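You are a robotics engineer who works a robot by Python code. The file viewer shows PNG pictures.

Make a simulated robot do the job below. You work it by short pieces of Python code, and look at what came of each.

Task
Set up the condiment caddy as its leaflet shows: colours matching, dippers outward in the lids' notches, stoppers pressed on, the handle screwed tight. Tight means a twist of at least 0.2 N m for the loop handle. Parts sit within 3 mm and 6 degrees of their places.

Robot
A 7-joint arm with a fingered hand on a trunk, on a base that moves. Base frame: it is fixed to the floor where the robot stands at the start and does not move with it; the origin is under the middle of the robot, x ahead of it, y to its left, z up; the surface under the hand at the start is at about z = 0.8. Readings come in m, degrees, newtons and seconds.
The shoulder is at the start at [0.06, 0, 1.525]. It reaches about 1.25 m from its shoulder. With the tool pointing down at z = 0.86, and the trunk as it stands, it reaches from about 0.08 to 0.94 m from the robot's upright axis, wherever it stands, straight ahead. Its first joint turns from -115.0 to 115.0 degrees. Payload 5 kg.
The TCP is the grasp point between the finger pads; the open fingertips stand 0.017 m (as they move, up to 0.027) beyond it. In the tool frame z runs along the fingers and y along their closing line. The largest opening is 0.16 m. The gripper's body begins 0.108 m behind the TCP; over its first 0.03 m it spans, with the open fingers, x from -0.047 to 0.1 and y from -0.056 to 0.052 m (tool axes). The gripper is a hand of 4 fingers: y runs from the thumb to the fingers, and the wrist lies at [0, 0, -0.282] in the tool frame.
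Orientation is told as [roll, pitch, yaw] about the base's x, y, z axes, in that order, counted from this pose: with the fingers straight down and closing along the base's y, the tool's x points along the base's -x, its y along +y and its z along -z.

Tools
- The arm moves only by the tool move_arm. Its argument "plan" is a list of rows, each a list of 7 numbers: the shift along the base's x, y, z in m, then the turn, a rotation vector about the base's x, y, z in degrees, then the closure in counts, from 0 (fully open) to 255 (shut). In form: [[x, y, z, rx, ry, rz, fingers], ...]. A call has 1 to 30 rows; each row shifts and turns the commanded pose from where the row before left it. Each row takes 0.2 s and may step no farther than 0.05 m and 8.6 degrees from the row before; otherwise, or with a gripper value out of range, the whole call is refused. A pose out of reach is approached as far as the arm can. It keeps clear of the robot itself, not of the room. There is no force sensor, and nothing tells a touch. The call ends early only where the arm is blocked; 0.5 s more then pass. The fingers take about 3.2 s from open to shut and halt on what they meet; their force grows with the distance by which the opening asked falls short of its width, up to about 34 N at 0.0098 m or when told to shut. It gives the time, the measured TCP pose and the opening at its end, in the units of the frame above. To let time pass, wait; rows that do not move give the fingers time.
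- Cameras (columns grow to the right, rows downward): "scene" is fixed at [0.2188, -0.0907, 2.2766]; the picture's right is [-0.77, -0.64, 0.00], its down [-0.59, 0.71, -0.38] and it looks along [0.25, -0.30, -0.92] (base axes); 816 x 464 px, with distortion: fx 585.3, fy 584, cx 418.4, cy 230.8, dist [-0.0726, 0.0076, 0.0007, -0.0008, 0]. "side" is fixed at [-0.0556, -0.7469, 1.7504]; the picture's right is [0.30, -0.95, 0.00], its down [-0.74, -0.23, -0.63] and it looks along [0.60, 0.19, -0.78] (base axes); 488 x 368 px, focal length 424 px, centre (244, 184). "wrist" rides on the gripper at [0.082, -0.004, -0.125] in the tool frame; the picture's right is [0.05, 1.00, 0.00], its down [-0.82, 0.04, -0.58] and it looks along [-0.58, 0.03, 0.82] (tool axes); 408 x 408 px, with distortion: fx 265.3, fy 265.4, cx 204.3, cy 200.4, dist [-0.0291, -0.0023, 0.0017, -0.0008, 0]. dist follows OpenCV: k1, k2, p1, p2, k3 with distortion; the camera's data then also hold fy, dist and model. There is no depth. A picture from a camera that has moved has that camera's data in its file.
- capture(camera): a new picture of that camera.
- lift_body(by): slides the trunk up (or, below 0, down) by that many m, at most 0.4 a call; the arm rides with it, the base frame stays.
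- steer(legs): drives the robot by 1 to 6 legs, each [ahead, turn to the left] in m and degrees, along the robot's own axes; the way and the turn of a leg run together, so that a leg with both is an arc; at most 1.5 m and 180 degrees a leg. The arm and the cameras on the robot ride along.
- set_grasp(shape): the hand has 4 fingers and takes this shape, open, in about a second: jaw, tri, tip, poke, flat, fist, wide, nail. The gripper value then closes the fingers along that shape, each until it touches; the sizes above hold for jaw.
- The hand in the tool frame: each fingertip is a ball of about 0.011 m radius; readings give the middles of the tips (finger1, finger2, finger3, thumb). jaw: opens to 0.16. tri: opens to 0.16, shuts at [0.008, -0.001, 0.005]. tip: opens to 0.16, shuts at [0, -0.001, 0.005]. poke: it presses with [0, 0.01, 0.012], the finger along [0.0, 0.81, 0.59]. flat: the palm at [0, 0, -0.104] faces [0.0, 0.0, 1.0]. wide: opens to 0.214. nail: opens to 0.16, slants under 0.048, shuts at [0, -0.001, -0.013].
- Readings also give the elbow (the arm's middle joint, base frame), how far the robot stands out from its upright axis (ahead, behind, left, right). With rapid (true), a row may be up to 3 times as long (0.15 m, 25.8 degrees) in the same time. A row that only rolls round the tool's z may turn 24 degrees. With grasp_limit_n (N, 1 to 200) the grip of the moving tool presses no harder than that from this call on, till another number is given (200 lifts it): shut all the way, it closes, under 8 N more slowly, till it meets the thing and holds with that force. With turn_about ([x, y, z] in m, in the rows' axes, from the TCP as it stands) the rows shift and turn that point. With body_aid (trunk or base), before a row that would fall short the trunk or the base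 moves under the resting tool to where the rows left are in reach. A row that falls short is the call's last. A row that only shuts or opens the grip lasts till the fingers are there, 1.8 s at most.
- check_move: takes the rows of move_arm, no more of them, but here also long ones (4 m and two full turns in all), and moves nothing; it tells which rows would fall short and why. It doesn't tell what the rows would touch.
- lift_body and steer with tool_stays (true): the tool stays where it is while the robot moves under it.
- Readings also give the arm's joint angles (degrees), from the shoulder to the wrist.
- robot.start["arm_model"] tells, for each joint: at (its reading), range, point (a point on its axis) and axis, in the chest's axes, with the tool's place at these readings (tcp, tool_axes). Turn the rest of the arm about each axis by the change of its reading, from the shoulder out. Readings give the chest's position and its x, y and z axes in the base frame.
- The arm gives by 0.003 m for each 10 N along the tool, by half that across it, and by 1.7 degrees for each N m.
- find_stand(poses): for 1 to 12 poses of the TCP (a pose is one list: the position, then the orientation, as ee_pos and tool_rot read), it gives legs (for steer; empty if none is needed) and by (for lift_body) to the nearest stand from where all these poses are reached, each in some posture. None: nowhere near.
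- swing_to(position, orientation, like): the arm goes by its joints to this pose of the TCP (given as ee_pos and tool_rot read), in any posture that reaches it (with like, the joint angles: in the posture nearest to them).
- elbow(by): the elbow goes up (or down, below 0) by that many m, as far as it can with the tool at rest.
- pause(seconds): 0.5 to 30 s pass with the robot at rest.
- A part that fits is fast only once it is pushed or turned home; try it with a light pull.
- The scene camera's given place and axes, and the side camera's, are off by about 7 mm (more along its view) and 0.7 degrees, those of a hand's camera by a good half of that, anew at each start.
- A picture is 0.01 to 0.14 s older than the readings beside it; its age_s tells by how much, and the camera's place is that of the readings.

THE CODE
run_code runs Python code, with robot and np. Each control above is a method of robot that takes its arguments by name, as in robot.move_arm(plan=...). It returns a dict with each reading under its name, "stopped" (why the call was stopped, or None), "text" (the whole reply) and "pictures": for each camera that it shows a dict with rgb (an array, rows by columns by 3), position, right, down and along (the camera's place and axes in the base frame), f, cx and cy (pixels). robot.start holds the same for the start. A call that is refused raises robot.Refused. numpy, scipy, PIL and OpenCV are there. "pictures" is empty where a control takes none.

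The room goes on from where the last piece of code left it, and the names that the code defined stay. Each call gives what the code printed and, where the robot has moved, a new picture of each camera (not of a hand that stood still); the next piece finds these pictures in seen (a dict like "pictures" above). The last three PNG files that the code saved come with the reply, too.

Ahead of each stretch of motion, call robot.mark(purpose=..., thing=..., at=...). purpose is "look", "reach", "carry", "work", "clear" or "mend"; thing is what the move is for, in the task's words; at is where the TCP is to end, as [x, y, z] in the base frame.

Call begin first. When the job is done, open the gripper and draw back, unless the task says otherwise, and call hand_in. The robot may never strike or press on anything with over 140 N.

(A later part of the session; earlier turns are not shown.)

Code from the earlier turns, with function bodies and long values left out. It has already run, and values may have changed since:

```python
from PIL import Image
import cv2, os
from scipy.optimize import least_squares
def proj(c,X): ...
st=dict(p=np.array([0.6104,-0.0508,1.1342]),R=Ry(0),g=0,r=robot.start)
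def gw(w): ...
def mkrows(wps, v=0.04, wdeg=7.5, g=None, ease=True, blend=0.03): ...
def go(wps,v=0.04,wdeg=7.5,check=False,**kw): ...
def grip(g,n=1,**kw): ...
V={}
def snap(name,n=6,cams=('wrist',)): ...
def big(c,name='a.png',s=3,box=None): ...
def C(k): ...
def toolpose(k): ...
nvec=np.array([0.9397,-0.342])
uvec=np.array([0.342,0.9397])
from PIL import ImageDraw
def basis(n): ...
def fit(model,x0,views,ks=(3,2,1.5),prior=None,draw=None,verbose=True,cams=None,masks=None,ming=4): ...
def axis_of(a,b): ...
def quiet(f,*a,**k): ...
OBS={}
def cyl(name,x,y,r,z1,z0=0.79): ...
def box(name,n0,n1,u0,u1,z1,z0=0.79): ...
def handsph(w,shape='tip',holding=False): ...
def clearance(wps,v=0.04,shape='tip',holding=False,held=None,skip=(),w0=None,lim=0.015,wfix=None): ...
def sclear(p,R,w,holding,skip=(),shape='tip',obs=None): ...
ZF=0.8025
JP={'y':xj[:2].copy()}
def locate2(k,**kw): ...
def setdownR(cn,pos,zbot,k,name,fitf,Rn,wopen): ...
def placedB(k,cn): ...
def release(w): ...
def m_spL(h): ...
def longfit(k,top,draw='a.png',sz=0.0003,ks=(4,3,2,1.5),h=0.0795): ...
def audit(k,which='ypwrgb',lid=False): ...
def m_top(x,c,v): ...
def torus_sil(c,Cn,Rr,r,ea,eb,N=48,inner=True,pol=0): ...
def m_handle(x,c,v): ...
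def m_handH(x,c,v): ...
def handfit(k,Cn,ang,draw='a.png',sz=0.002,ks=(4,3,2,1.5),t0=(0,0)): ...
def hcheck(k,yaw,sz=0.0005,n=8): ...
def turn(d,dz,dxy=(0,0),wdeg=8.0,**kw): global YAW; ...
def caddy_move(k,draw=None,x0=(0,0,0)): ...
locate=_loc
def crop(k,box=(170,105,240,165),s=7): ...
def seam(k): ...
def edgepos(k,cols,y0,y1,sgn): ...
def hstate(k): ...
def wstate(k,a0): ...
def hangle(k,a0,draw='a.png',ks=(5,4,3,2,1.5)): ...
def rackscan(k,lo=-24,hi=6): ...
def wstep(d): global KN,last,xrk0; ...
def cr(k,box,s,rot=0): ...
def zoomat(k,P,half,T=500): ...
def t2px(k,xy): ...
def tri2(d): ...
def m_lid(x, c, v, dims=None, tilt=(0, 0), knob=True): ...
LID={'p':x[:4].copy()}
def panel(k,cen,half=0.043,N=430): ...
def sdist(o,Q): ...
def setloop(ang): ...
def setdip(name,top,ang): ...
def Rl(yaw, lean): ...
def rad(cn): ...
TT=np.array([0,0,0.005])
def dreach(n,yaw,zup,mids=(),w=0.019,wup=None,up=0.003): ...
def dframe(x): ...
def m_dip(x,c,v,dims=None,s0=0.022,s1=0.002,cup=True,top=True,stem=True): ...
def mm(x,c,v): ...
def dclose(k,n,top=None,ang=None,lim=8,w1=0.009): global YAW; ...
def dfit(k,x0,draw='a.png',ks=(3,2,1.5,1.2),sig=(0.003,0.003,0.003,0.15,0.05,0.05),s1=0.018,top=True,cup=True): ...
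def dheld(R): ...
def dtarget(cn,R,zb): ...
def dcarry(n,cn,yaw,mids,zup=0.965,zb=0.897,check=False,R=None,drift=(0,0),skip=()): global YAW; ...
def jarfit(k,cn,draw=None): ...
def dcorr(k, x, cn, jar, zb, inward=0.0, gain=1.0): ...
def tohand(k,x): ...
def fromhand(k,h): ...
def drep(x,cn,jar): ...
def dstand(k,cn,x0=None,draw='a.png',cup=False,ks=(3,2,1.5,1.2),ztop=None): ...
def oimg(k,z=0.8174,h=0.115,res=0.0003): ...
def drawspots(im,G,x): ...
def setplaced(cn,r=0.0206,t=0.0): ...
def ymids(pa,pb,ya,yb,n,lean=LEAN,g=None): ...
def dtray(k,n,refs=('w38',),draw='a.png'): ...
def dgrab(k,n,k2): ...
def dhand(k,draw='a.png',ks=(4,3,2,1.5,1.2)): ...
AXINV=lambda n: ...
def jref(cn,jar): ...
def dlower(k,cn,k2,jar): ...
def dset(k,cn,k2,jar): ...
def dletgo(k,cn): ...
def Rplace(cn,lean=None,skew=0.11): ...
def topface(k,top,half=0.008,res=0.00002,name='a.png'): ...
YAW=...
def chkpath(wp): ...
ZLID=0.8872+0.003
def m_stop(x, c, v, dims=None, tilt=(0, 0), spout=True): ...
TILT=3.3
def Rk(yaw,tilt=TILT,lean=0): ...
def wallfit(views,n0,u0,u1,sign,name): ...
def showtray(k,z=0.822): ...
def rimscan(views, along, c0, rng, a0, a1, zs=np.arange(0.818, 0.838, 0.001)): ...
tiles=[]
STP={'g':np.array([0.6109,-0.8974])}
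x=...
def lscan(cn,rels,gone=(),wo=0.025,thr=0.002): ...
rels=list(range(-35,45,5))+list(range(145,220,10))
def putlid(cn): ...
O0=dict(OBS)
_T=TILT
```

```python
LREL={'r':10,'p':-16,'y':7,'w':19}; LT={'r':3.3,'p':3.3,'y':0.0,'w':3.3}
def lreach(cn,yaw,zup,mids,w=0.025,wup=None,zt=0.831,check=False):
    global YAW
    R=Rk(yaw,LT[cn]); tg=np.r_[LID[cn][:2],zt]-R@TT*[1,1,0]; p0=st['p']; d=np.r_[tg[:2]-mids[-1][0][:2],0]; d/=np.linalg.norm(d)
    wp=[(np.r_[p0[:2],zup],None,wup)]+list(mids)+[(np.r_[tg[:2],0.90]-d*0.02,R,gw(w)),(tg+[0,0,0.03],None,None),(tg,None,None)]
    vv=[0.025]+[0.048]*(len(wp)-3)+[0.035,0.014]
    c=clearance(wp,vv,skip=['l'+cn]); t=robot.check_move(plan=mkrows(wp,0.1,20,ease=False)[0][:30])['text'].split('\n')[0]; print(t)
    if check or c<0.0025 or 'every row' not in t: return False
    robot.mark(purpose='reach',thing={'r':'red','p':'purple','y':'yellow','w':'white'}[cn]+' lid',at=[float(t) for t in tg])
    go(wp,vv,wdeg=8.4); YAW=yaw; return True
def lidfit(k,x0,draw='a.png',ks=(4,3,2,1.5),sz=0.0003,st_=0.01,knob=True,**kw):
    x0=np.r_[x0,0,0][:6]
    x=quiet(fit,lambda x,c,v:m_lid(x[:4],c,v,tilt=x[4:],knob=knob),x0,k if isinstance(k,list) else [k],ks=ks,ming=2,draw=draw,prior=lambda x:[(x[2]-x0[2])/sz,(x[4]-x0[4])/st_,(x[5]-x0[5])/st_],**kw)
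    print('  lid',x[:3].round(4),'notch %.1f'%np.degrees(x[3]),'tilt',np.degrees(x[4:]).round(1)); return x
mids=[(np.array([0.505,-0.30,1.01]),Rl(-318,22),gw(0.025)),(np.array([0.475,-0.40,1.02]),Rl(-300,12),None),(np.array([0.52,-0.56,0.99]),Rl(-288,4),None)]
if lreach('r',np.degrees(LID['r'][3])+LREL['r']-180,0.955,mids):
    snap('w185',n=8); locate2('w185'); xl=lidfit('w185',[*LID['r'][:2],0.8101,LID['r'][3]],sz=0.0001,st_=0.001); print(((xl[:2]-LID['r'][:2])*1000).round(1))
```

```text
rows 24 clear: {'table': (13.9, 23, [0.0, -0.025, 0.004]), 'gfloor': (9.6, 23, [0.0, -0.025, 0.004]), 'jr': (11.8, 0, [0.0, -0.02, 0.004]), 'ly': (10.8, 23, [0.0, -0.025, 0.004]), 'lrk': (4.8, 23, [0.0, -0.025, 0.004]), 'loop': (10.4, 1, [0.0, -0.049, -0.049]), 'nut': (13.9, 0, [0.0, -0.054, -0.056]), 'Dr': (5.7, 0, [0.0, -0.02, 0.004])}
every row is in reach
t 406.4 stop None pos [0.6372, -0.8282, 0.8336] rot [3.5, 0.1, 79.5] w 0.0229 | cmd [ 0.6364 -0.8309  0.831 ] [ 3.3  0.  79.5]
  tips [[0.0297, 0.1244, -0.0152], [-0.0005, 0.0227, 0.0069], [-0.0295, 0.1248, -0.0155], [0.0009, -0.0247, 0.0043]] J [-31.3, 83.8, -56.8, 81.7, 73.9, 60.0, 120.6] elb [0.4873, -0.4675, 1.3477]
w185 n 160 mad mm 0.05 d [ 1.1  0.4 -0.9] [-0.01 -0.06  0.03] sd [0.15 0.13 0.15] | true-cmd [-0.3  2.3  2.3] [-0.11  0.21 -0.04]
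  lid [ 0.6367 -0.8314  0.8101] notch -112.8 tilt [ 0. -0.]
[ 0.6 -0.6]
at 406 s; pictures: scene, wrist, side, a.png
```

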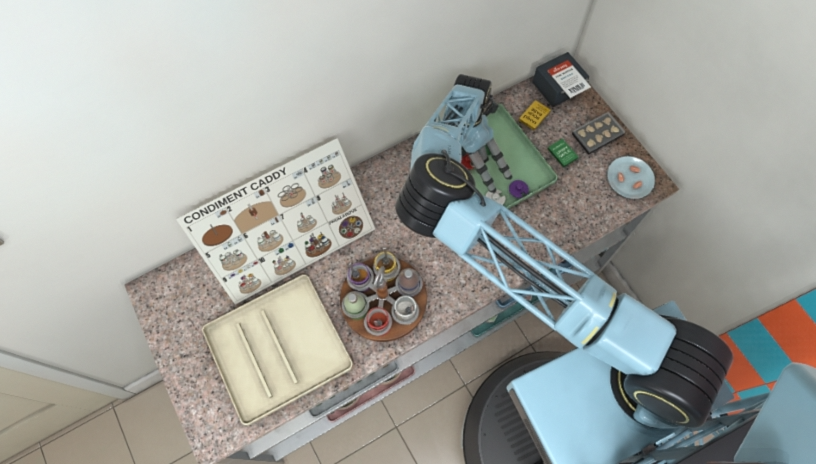

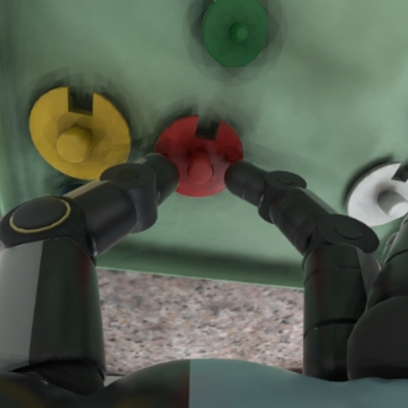

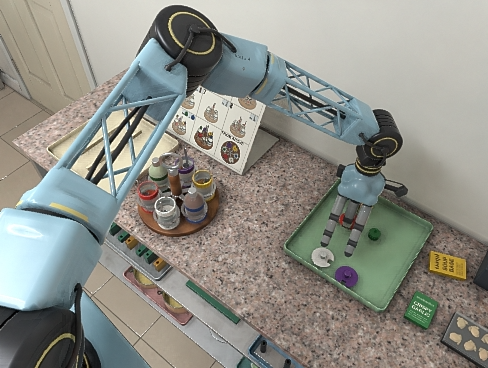

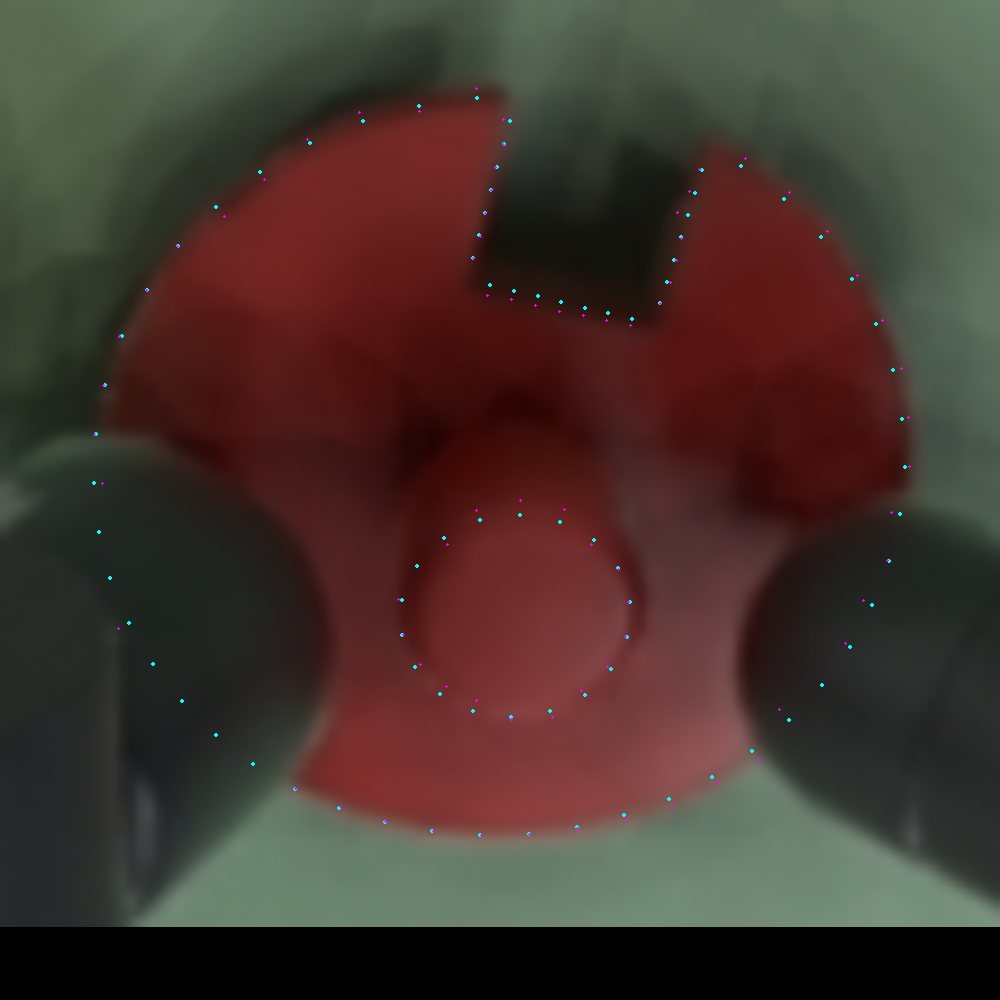

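```python
import inspect
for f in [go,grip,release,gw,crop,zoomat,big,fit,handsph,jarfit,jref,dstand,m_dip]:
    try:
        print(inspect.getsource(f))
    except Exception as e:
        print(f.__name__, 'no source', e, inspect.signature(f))
print(toolpose('w185'))
crop('w185',(0,0,408,408),2).save('a.png') if hasattr(crop('w185',(0,0,408,408),2),'save') else None
```

```text
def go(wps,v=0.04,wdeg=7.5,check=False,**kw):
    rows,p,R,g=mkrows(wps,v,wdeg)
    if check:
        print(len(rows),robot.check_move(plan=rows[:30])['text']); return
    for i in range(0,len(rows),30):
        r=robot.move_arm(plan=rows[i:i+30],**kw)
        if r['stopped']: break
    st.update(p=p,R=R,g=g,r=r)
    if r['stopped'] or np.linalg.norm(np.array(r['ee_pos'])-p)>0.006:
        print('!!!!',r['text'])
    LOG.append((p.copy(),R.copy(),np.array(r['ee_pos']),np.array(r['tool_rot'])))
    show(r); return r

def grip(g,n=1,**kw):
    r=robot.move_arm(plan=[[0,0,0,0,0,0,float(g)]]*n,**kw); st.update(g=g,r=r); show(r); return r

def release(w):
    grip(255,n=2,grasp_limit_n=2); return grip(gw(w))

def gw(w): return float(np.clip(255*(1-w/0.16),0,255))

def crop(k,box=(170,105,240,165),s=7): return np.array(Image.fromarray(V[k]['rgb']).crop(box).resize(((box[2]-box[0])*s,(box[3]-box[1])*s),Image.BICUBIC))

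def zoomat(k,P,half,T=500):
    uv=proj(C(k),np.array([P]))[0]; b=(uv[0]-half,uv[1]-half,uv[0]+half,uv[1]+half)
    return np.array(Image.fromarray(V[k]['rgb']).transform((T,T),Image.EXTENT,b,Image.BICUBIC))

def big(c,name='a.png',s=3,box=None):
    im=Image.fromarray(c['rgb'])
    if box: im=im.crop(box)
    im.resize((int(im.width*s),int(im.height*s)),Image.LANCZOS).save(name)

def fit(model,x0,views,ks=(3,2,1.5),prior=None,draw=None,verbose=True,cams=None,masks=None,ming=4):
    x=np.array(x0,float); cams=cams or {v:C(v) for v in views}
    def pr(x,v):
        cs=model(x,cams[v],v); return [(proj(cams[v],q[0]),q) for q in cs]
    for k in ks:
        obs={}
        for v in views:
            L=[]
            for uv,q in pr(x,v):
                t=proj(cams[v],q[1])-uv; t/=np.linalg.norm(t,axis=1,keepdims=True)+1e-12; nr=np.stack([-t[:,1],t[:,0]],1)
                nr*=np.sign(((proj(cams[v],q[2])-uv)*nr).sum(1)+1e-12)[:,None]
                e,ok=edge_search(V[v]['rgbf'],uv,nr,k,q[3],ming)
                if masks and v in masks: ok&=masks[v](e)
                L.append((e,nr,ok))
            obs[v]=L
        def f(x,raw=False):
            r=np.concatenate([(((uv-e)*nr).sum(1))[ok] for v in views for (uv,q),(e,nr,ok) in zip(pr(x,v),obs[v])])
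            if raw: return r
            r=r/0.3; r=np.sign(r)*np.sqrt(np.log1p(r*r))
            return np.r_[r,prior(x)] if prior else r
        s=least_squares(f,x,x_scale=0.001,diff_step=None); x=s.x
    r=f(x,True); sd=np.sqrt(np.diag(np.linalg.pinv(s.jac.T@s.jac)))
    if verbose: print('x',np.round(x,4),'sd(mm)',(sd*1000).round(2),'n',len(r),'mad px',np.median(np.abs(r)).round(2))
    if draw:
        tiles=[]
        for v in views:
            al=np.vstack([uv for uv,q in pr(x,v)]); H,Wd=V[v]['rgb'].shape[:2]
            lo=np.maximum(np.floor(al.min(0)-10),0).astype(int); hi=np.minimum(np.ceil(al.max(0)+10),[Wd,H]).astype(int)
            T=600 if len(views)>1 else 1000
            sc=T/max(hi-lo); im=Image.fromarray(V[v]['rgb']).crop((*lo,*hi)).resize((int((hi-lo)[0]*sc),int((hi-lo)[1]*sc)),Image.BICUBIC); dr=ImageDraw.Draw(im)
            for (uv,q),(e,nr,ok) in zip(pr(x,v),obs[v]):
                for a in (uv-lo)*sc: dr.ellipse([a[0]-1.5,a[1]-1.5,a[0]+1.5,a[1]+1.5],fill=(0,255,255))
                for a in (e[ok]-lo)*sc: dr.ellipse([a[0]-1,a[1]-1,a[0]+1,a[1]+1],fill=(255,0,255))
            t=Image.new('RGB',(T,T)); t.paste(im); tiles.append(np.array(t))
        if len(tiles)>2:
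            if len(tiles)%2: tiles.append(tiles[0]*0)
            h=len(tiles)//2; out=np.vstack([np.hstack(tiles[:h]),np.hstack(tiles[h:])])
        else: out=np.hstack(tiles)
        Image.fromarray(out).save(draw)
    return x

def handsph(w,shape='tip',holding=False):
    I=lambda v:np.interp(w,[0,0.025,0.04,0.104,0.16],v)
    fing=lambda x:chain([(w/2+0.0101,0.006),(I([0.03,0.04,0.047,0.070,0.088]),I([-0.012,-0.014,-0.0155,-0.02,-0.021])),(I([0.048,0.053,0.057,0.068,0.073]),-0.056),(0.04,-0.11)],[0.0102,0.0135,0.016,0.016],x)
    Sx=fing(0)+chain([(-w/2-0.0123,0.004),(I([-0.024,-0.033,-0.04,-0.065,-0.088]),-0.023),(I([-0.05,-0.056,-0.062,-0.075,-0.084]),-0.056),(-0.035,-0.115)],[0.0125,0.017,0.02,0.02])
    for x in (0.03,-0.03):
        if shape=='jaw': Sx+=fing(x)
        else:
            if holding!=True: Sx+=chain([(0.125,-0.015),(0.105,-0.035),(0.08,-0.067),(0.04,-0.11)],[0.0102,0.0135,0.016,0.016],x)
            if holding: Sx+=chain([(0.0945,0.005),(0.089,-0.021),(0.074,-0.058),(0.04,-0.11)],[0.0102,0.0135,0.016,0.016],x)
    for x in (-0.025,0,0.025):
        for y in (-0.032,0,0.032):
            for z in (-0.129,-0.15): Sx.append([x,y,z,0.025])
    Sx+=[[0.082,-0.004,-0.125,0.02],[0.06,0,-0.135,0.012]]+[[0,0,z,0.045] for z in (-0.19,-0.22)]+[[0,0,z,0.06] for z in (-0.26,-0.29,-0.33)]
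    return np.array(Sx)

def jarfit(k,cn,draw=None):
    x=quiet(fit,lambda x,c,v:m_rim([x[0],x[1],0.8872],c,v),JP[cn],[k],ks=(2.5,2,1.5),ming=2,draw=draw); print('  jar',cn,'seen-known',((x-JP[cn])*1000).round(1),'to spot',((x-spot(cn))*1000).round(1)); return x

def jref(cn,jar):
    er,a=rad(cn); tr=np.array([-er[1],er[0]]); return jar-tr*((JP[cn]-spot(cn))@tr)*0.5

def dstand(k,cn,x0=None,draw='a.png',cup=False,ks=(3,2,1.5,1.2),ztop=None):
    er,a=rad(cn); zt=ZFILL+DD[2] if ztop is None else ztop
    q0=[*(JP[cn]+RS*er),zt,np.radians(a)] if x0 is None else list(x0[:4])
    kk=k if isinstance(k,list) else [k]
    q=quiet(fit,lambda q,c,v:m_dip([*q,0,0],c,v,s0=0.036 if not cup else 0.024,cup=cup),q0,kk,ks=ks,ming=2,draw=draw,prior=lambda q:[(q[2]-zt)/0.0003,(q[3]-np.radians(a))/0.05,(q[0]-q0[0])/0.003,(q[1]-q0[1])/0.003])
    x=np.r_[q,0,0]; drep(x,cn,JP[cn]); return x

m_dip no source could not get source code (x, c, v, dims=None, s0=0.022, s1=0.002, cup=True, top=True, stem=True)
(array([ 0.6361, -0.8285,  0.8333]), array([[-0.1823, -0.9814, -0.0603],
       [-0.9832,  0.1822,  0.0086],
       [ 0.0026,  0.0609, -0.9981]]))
at 406 s; pictures: none, as the robot has not moved
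```

```python
big(V['w185'],'b.png',2.5)
p,R=toolpose('w185')
for c in (xl[:2],LID['r'][:2]):
    K=np.r_[c,0.8101+0.0165]
    print('knob top in tool',((K-p)@R*1000).round(1),'disc',((np.r_[c,0.8101]-p)@R*1000).round(1))
print('tips world',[(p+R@np.array(t)).round(4) for t in st['r']['fingertips']])
x2=lidfit('w185',np.r_[LID['r'][:2],0.8101,LID['r'][3]],ks=(1.5,1.2,1.0))
```

```text
knob top in tool [ 2.7 -1.6  6.6] disc [ 2.7 -2.6 23.1]
knob top in tool [ 2.2 -0.9  6.7] disc [ 2.2 -1.9 23.1]
tips world [array([ 0.5095, -0.8352,  0.8561]), array([ 0.6135, -0.8239,  0.8278]), array([ 0.5199, -0.7769,  0.8563]), array([ 0.6599, -0.8339,  0.8275])]
  lid [ 0.6363 -0.8309  0.8101] notch -111.1 tilt [0.6 0.7]
at 406 s; pictures: b.png, a.png
```

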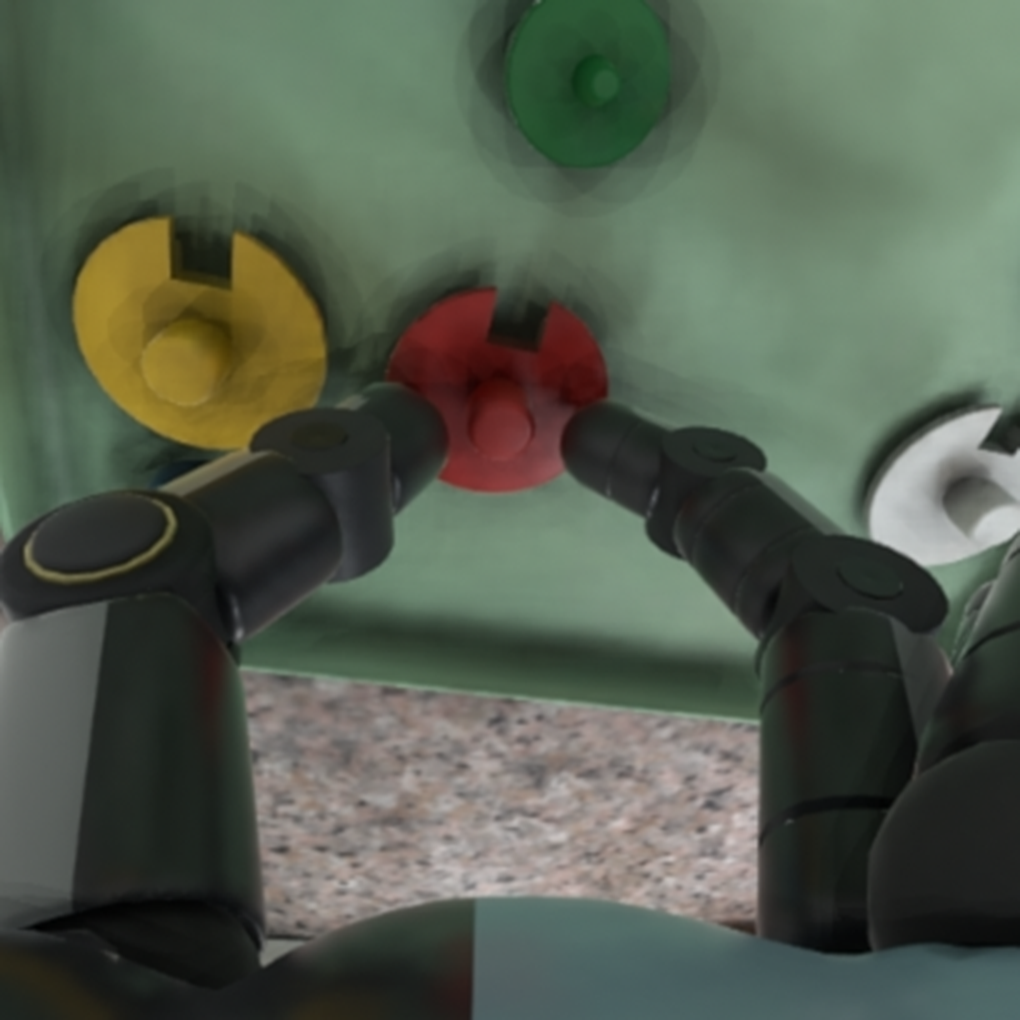

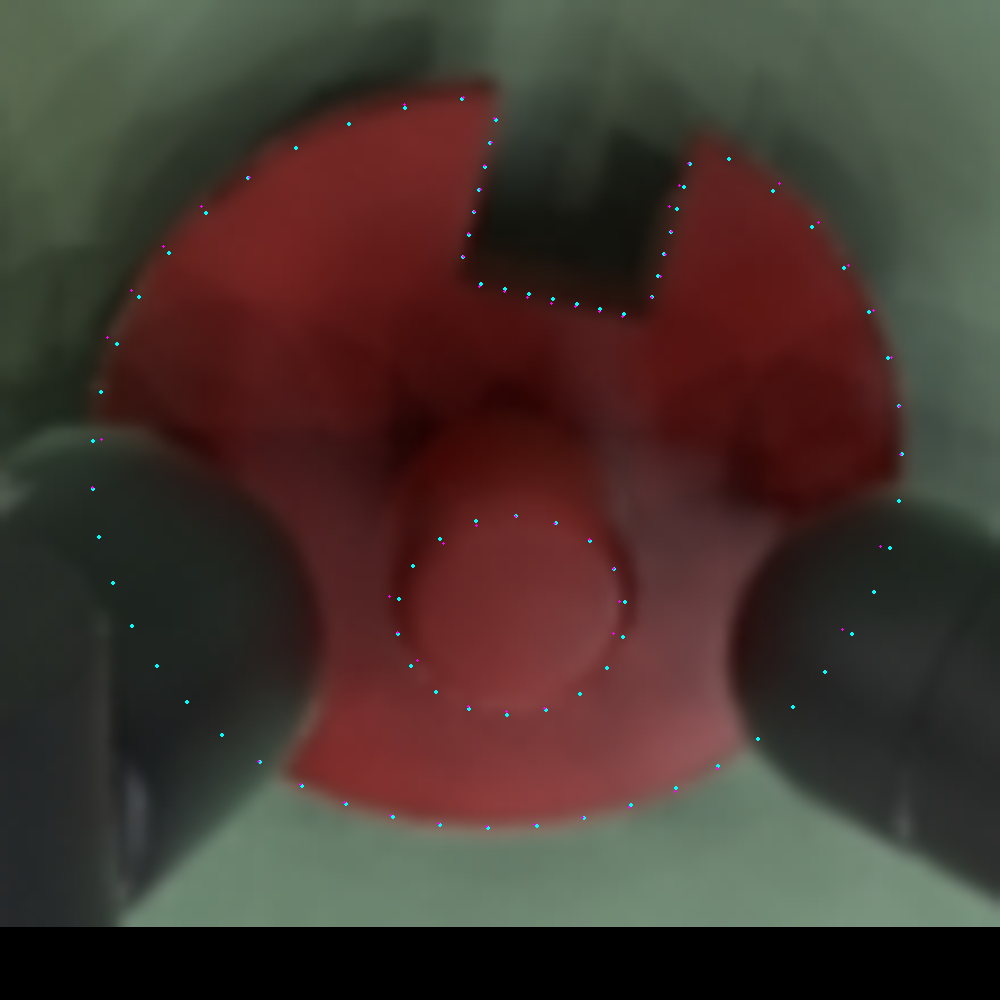

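```python
p,R=toolpose('w185')
K=np.r_[x2[:2],0.8230]
want=np.array([0.0002,-0.0002,0.0055])
d=K-(p+R@want); print(d*1000)
robot.mark(purpose='reach',thing='red lid',at=[float(t) for t in st['p']+d])
go([(st['p']+d,None,None)],v=0.004)
snap('w186'); locate('w186')
x3=lidfit('w186',x2,ks=(1.5,1.2,1.0))
p,R=toolpose('w186'); print('knob in tool',((np.r_[x3[:2],0.823]-p)@R*1000).round(1), 'tips',[(p+R@np.array(t)).round(4) for t in st['r']['fingertips']])
```

```text
[ 0.4221 -2.204  -4.8062]
t 407.3 stop None pos [0.6366, -0.8313, 0.8319] rot [3.3, 0.1, 79.7] w 0.0234 | cmd [ 0.6368 -0.8331  0.8262] [ 3.3  0.  79.5]
  tips [[0.0297, 0.1244, -0.0152], [-0.0005, 0.0227, 0.0069], [-0.0295, 0.1248, -0.0155], [-0.0006, -0.024, 0.0039]] J [-30.9, 84.1, -56.6, 81.2, 74.0, 59.8, 120.6] elb [0.4899, -0.4722, 1.3474]
w186 n 160 mad mm 0.05 d [ 0.9  0.6 -0.2] [ 0.1  -0.01 -0.05] sd [0.15 0.13 0.15] | true-cmd [0.3 2.1 4.4] [-0.11  0.04 -0.  ]
  lid [ 0.6364 -0.8307  0.8102] notch -111.7 tilt [ 1.2 -0.4]
knob in tool [-0.1  0.3  7.6] tips [array([ 0.5105, -0.8378,  0.853 ]), array([ 0.6145, -0.8263,  0.825 ]), array([ 0.5209, -0.7795,  0.8532]), array([ 0.6606, -0.8347,  0.8253])]
at 407 s; pictures: scene, wrist, side, a.png
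```

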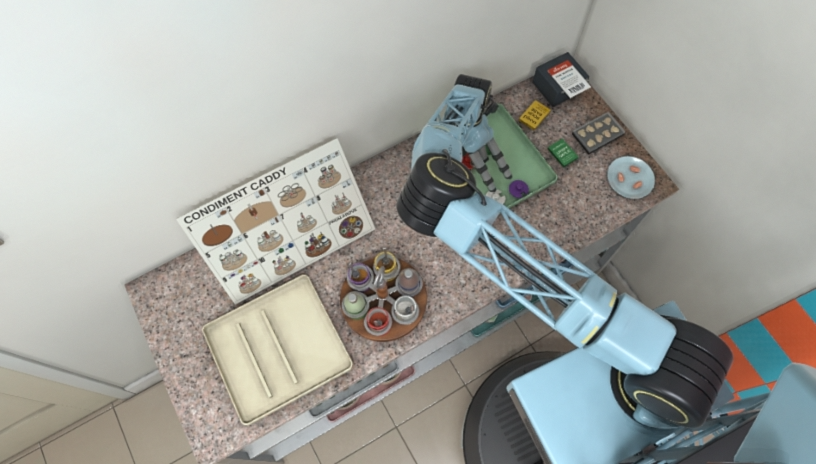

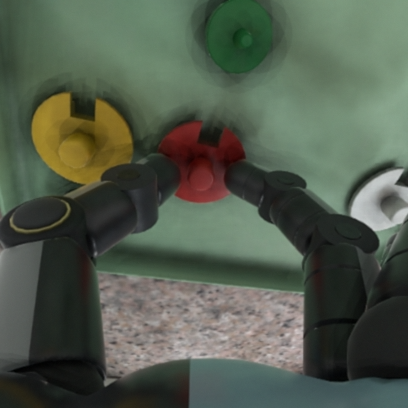

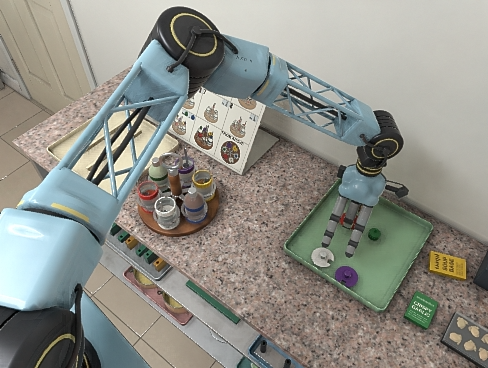

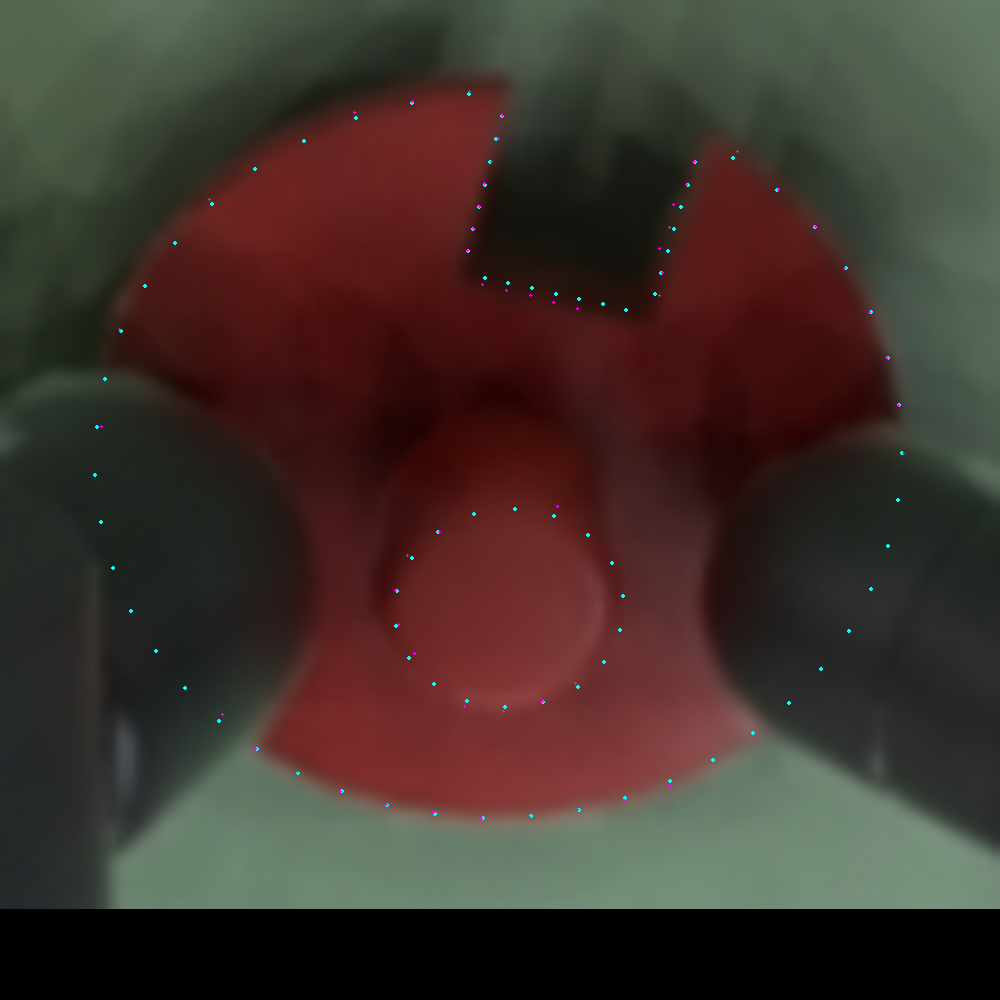

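```python
go([(st['p']+[0,0,0.0018],None,None)],v=0.004)
grip(255,grasp_limit_n=10)
snap('w187'); locate('w187')
x3=lidfit('w187',x2,ks=(1.5,1.2,1.0),st_=0.05)
p,R=toolpose('w187'); print('knob in tool',((np.r_[x3[:2],0.823]-p)@R*1000).round(1), 'tips',[(p+R@np.array(t)).round(4) for t in st['r']['fingertips']])
```

```text
t 408.0 stop None pos [0.6366, -0.8314, 0.8321] rot [3.5, 0.2, 79.4] w 0.0256 | cmd [ 0.6368 -0.8331  0.828 ] [ 3.3  0.  79.5]
  tips [[0.0297, 0.1244, -0.0152], [0.0007, 0.0227, 0.0059], [-0.0295, 0.1248, -0.0155], [-0.0002, -0.0252, 0.0047]] J [-30.9, 84.1, -56.6, 81.2, 73.9, 59.9, 120.8] elb [0.4899, -0.4722, 1.3474]
t 408.9 stop None pos [0.6369, -0.8313, 0.8324] rot [3.3, 0.2, 79.5] w 0.0106 | cmd [ 0.6368 -0.8331  0.828 ] [ 3.3  0.  79.5]
  tips [[0.0297, 0.1244, -0.0152], [0.0005, 0.0162, 0.0069], [-0.0295, 0.1248, -0.0155], [-0.0002, -0.0201, 0.0044]] J [-30.9, 84.0, -56.6, 81.2, 73.9, 59.9, 120.7] elb [0.4899, -0.4722, 1.3474]
w187 n 160 mad mm 0.05 d [ 0.9  0.5 -0.1] [ 0.08 -0.01 -0.03] sd [0.15 0.13 0.16] | true-cmd [0.7 2.  3.1] [-0.17  0.1  -0.05]
  lid [ 0.6366 -0.8303  0.8099] notch -113.7 tilt [ 0.4 -1.3]
knob in tool [-0.6  0.6  8.1] tips [array([ 0.5109, -0.8377,  0.8537]), array([ 0.6212, -0.8286,  0.8251]), array([ 0.5214, -0.7794,  0.8538]), array([ 0.6571, -0.8345,  0.8255])]
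at 409 s; pictures: scene, wrist, side, a.png
```

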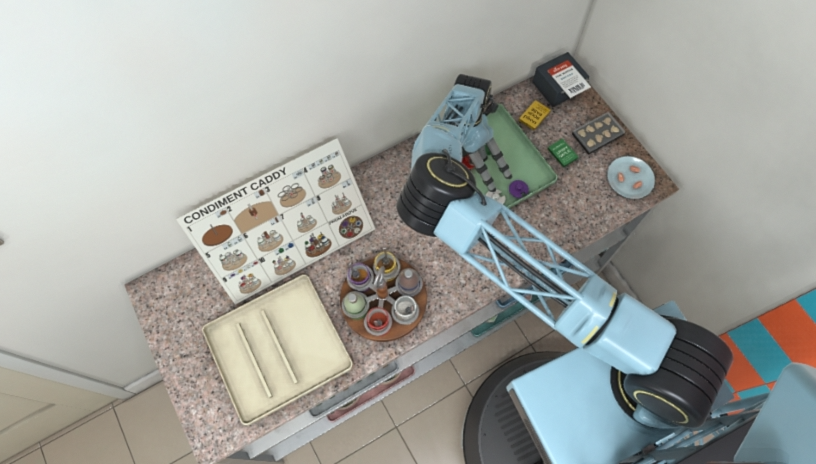

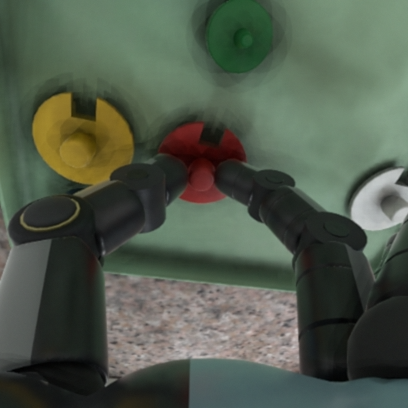

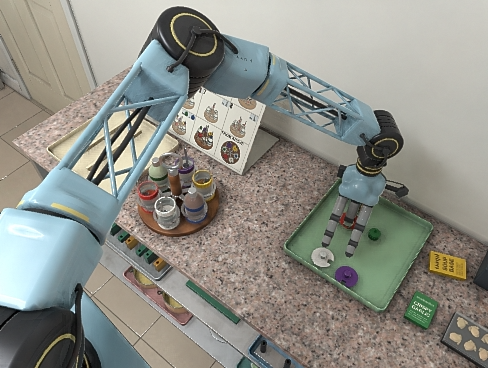

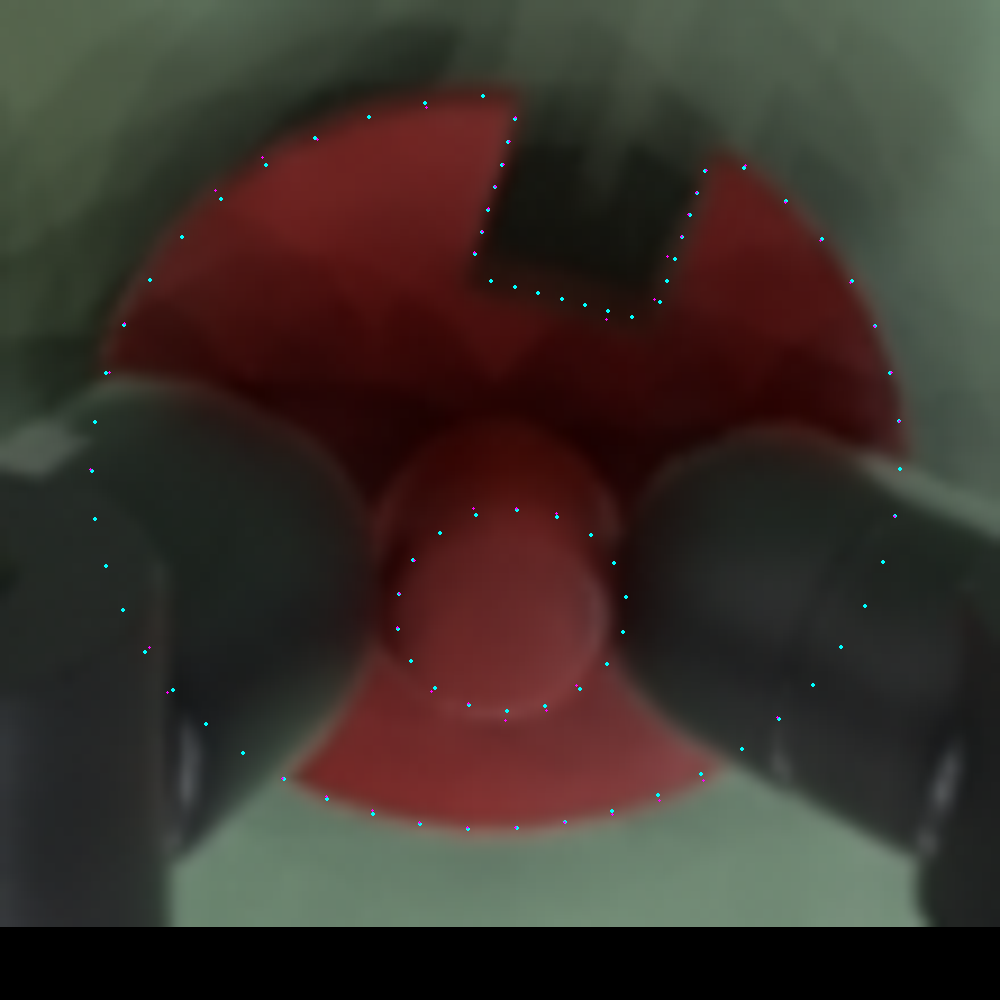

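```python
HL=np.array([[0.022*np.cos(a),0.022*np.sin(a),0.024,0.006] for a in np.radians(np.arange(0,360,30))]+[[0,0,0.024,0.006]])
for k in ('lr','lrk'): OBS.pop(k,None)
print(JP, rad('r'), list(OBS))
robot.mark(purpose='carry',thing='red lid',at=[float(JP['r'][0]),float(JP['r'][1]),0.908])
go([(st['p']+[0,0,0.012],None,None),(st['p']+[0,0,0.05],None,None)],v=[0.008,0.025])
snap('w188'); locate('w188')
def lid_tool(k,x):
    p,R=toolpose(k); n=axis_of(*x[4:6]); a_,b_,_=basis(n); e=a_*np.cos(x[3])+b_*np.sin(x[3])
    return (x[:3]-p)@R, n@R, e@R
def lid_world(k,LH):
    p,R=toolpose(k); c=p+R@LH[0]; n=R@LH[1]; e=R@LH[2]
    s=least_squares(lambda t:axis_of(*t)-n,[0,0]).x; a_,b_,_=basis(n)
    return np.r_[c,np.arctan2(e@b_,e@a_),s]
LH=lid_tool('w187',x3); print(LH)
x4=lidfit('w188',lid_world('w188',LH),ks=(2.5,1.5,1.2,1.0),st_=0.05,sz=0.001); print(lid_tool('w188',x4))
```

```text
{'y': array([ 0.6048, -0.4269]), 'p': array([ 0.6367, -0.3619]), 'w': array([ 0.492 , -0.3689]), 'r': array([ 0.5259, -0.3046]), 'g': array([ 0.5986, -0.3009]), 'b': array([ 0.5312, -0.4315])} (array([-0.5372,  0.8435]), np.float64(122.49236640881907)) ['leaflet', 'wall', 'table', 'trayR', 'trayL', 'trayF', 'trayB', 'trayfloor', 'long', 'base', 'short', 'gF', 'gB', 'gL', 'gR', 'gfloor', 'jy', 'jr', 'jp', 'jw', 'bb', 'bb2', 'bb3', 'bg', 'bg2', 'bg3', 'ly', 'lyk', 'lw', 'lwk', 'lp', 'lpk', 'sb', 'sg', 'soup', 'garlic', 'rack', 'loop', 'nut', 'Dp', 'Dpc', 'Dw', 'Dwc', 'Dy', 'Dyc', 'Dr', 'Drc', 'sg2', 'sb2']
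t 410.4 stop None pos [0.6359, -0.8312, 0.8805] rot [3.4, 0.3, 79.6] w 0.0107 | cmd [ 0.6368 -0.8331  0.878 ] [ 3.3  0.  79.5]
  tips [[0.0297, 0.1013, 0.002], [0.0001, 0.0154, 0.0056], [-0.0306, 0.0991, 0.0015], [-0.0001, -0.0193, 0.0046]] J [-32.1, 81.2, -58.7, 83.2, 72.4, 62.1, 120.6] elb [0.4846, -0.4617, 1.3814]
w188 n 160 mad mm 0.05 d [ 1.1 -0.6  0.1] [-0.12 -0.03 -0.05] sd [0.14 0.12 0.17] | true-cmd [0.7 2.  2. ] [-0.16  0.21 -0.03]
(array([-0.0007, -0.0002,  0.0212]), array([ 0.0248,  0.0484, -0.9985]), array([0.9732, 0.2272, 0.0352]))
  lid [ 0.637  -0.8307  0.8596] notch -112.8 tilt [ 5.1 -2.7]
(array([-0.0003, -0.0006,  0.0204]), array([ 0.0342, -0.0347, -0.9988]), array([0.9772, 0.2108, 0.0261]))
at 410 s; pictures: scene, wrist, side, a.png
```

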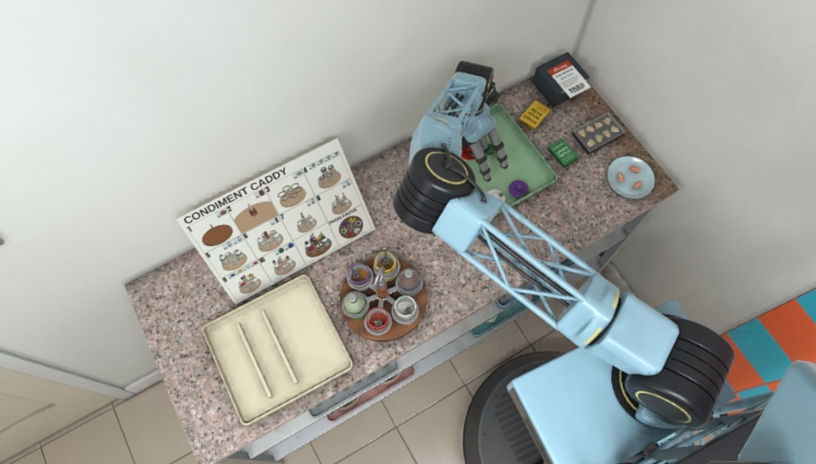

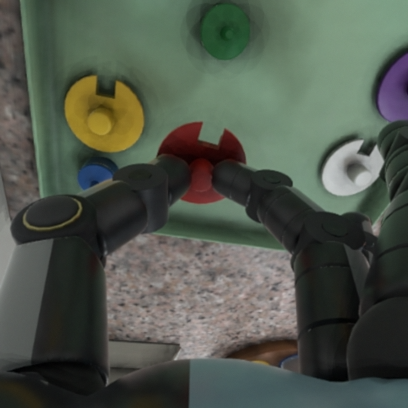

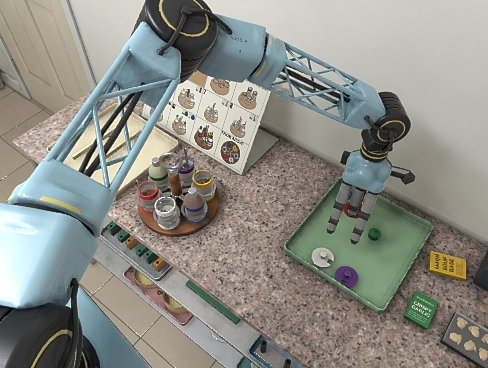

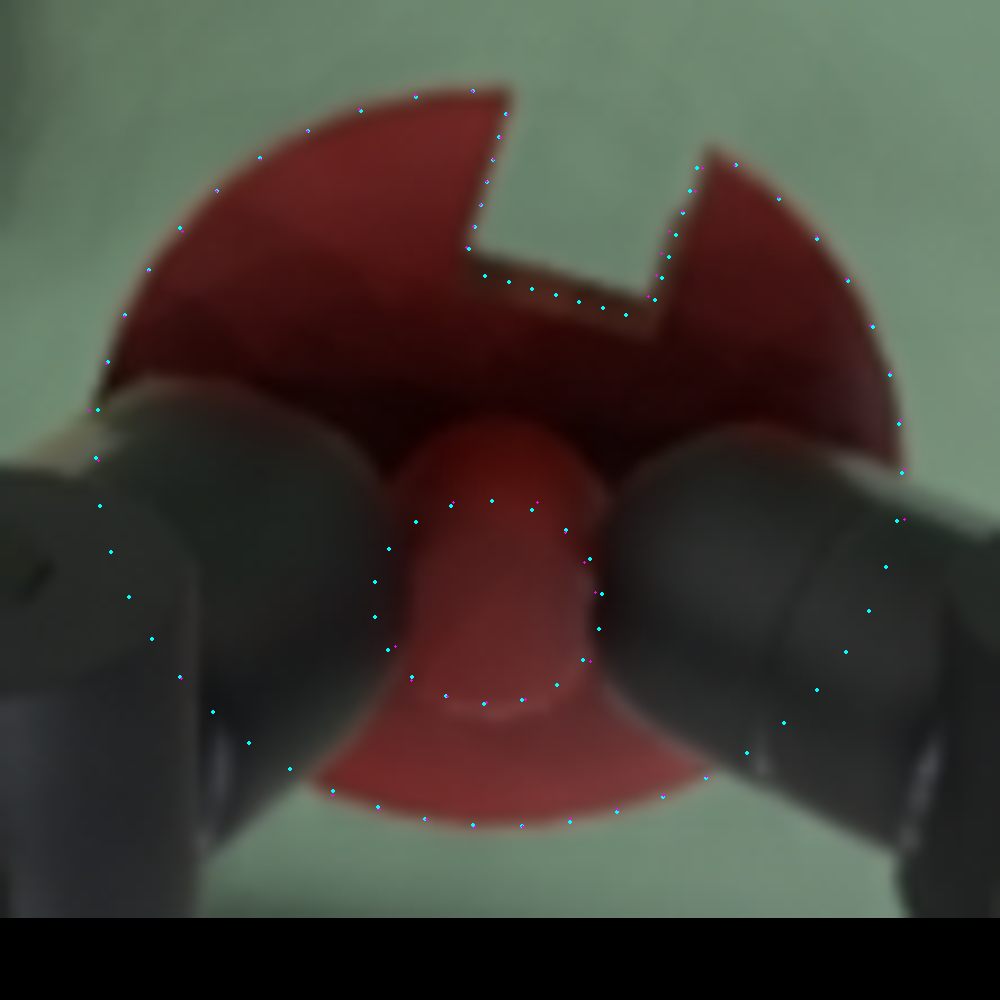

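```python
box_=(150,112,256,212)
Image.fromarray(np.hstack([crop(k,box_,6) for k in ('w187','w188')])).save('b.png')
x3=lidfit('w187',np.r_[x2[:4]],ks=(1.5,1.2,1.0),st_=0.003,knob=False,draw=None); LH0=lid_tool('w187',x3); print(LH0)
x4=lidfit('w188',lid_world('w188',LH0),ks=(2,1.5,1.2,1.0),st_=0.05,sz=0.001,knob=False); print(lid_tool('w188',x4))
```

```text
lid [ 0.6366 -0.83    0.8101] notch -113.0 tilt [0.1 0. ]
(array([-0.0009, -0.0001,  0.021 ]), array([ 0.0027,  0.0578, -0.9983]), array([0.9765, 0.2149, 0.0151]))
  lid [ 0.637  -0.8307  0.8594] notch -112.8 tilt [ 4.1 -2.9]
(array([-0.0004, -0.0006,  0.0206]), array([ 0.04  , -0.0184, -0.999 ]), array([0.9771, 0.2098, 0.0352]))
at 410 s; pictures: b.png, a.png
```

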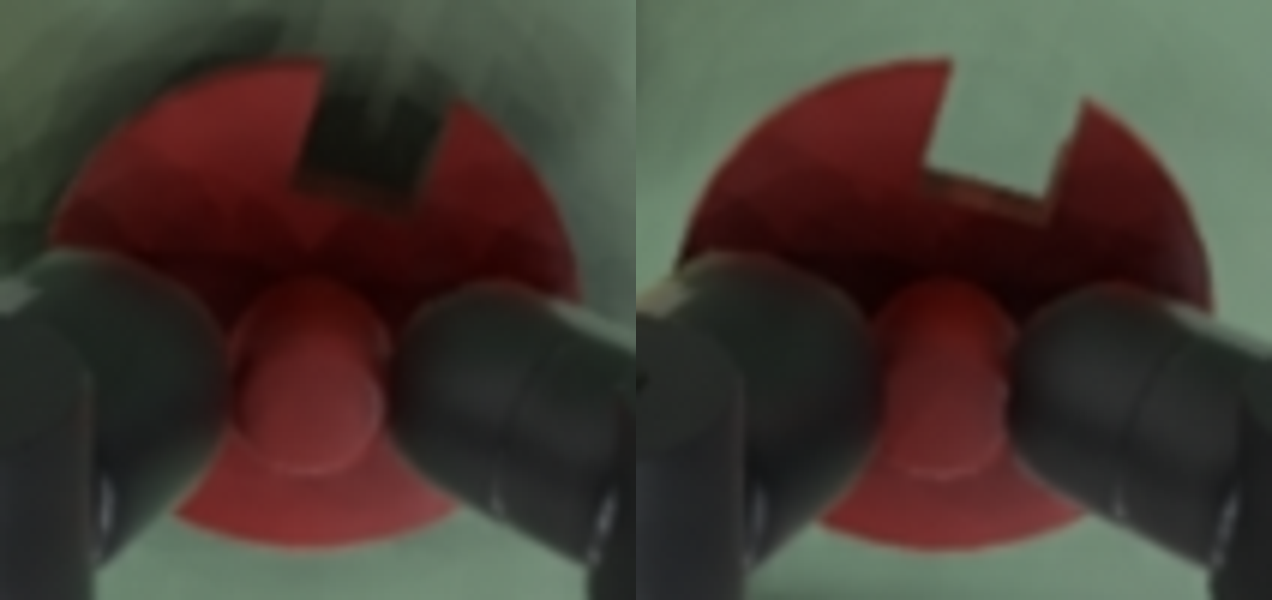

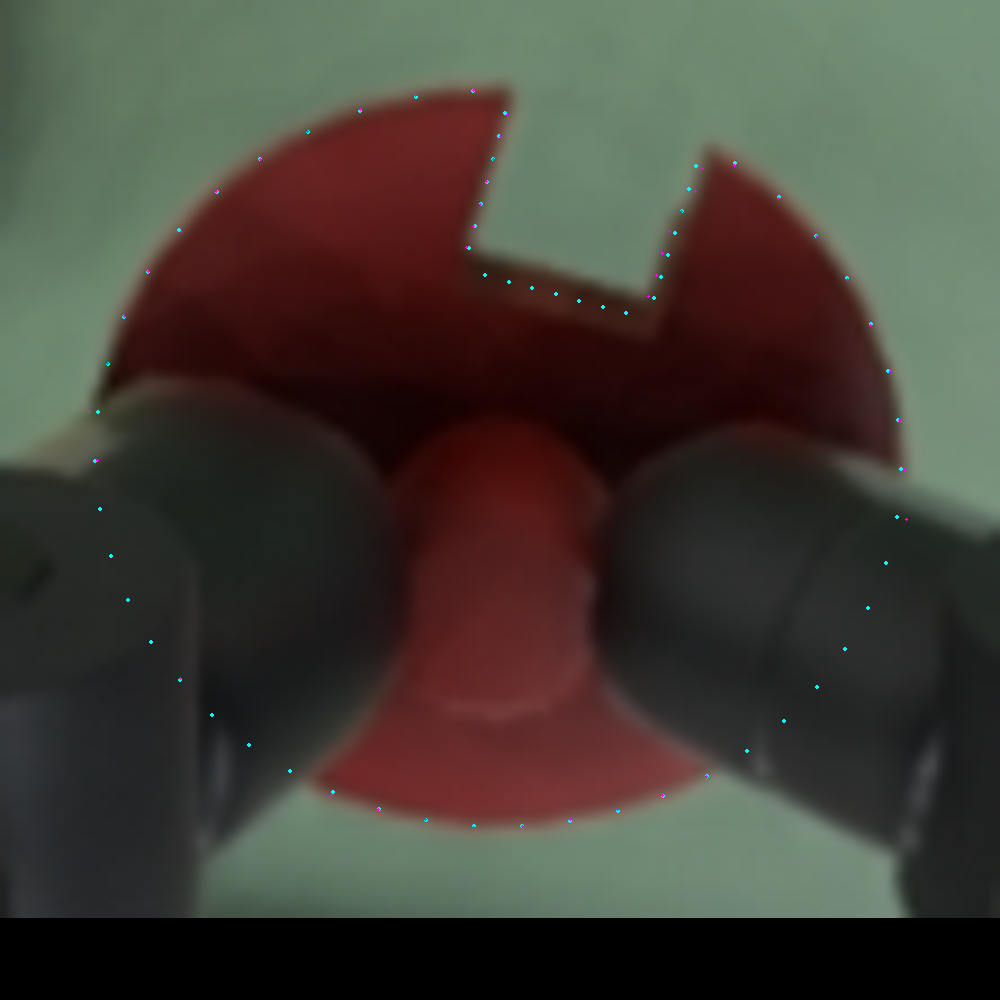

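```python
LH=(np.array([-0.0007,-0.0006,0.0208]),np.array([0.003,0.058,-0.9983]),np.array([0.977,0.212,0.015]))
def lpose(cn,LH,zdisc,yaw0,dn=0.0,jar=None,tilt=None):
    # tool pose that puts the lid centre on the jar axis with the notch radial(+dn)
    tilt=LT[cn] if tilt is None else tilt
    R=Rk(yaw0,tilt); e=R@LH[2]; a=rad(cn)[1]+dn
    y=yaw0+((a-np.degrees(np.arctan2(e[1],e[0]))+180)%360-180); R=Rk(y,tilt)
    return np.r_[JP[cn] if jar is None else jar,zdisc]-R@LH[0],R,y
ph,Rh,yh=lpose('r',LH,0.9395,-47.5,-1.0); print(ph,yh)
ph=ph-[0,0,0.0025]
wp=[(np.array([0.625,-0.79,0.96]),Rk(-260),None),(np.array([0.56,-0.60,1.03]),Rk(-170),None),(np.array([0.505,-0.40,1.04]),Rk(-75),None),(np.r_[ph[:2]+[-0.012,0.0],1.02],Rh,None),(ph+[-0.002,0.002,0.02],None,None),(ph,None,None)]
vv=[0.048,0.048,0.048,0.04,0.03,0.015]
clearance(wp,vv,holding=True,held=HL,wfix=0.0125)
print(chkpath(wp))
```

```text
[ 0.525  -0.3045  0.9603] -46.23610546895128
rows 37 clear: {'Dr': (3.1, 36, [0.022, 0.0, 0.024])}
13 every row is in reach
fingertips at the last pose, as now bent (base frame): [[0.576, -0.213, 0.964], [0.536, -0.293, 0.955], [0.617, -0.257, 0.963], [0.511, -0.316, 0.955]]
None
at 410 s; pictures: scene, wrist, side
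```

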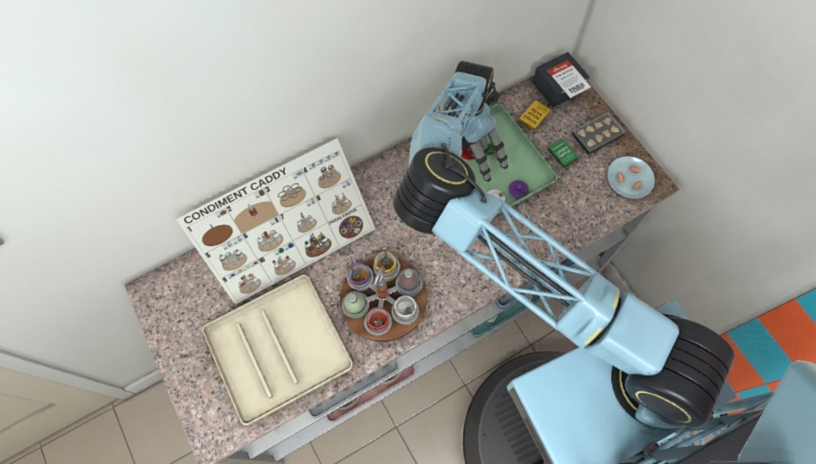

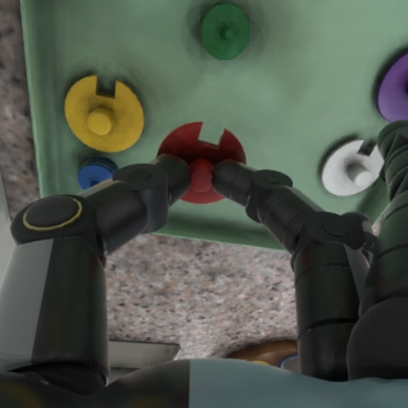

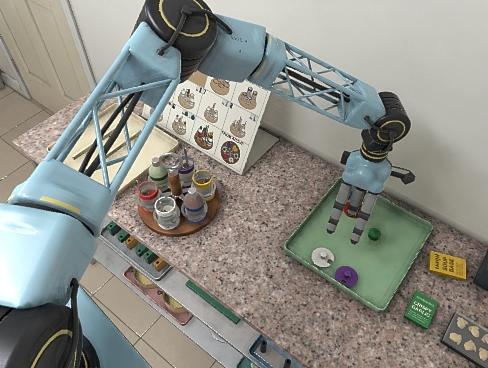

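```python
go(wp,vv,wdeg=8.4); YAW=yh
snap('w189'); locate('w189')
big(V['w189'],'b.png',2.5)
x4=lidfit('w189',lid_world('w189',LH),ks=(2,1.5,1.2,1.0),st_=0.005,sz=0.0003,knob=False); print(lid_tool('w189',x4))
```

```text
t 418.3 stop None pos [0.5237, -0.3037, 0.9613] rot [3.5, 0.2, -46.6] w 0.0105 | cmd [ 0.525  -0.3045  0.9578] [  3.3  -0.  -46.2]
  tips [[0.0301, 0.0943, 0.0047], [0.0001, 0.0149, 0.0064], [-0.0303, 0.0968, 0.0039], [0.0001, -0.0184, 0.0042]] J [-55.4, 43.1, -14.4, 120.0, 38.5, 18.5, -61.8] elb [0.3139, -0.304, 1.6606]
w189 n 160 mad mm 0.06 d [-0.2 -0.4 -0.6] [-0.06 -0.06 -0.05] sd [0.15 0.14 0.15] | true-cmd [-0.8  2.4  1.9] [ 0.21  0.04 -0.28]
  lid [ 0.5251 -0.3032  0.9388] notch 120.5 tilt [-0.1 -0.2]
(array([-0.0016, -0.0013,  0.0208]), array([ 0.0022,  0.0566, -0.9984]), array([0.9744, 0.2242, 0.0148]))
at 418 s; pictures: scene, wrist, side, b.png, a.png
```

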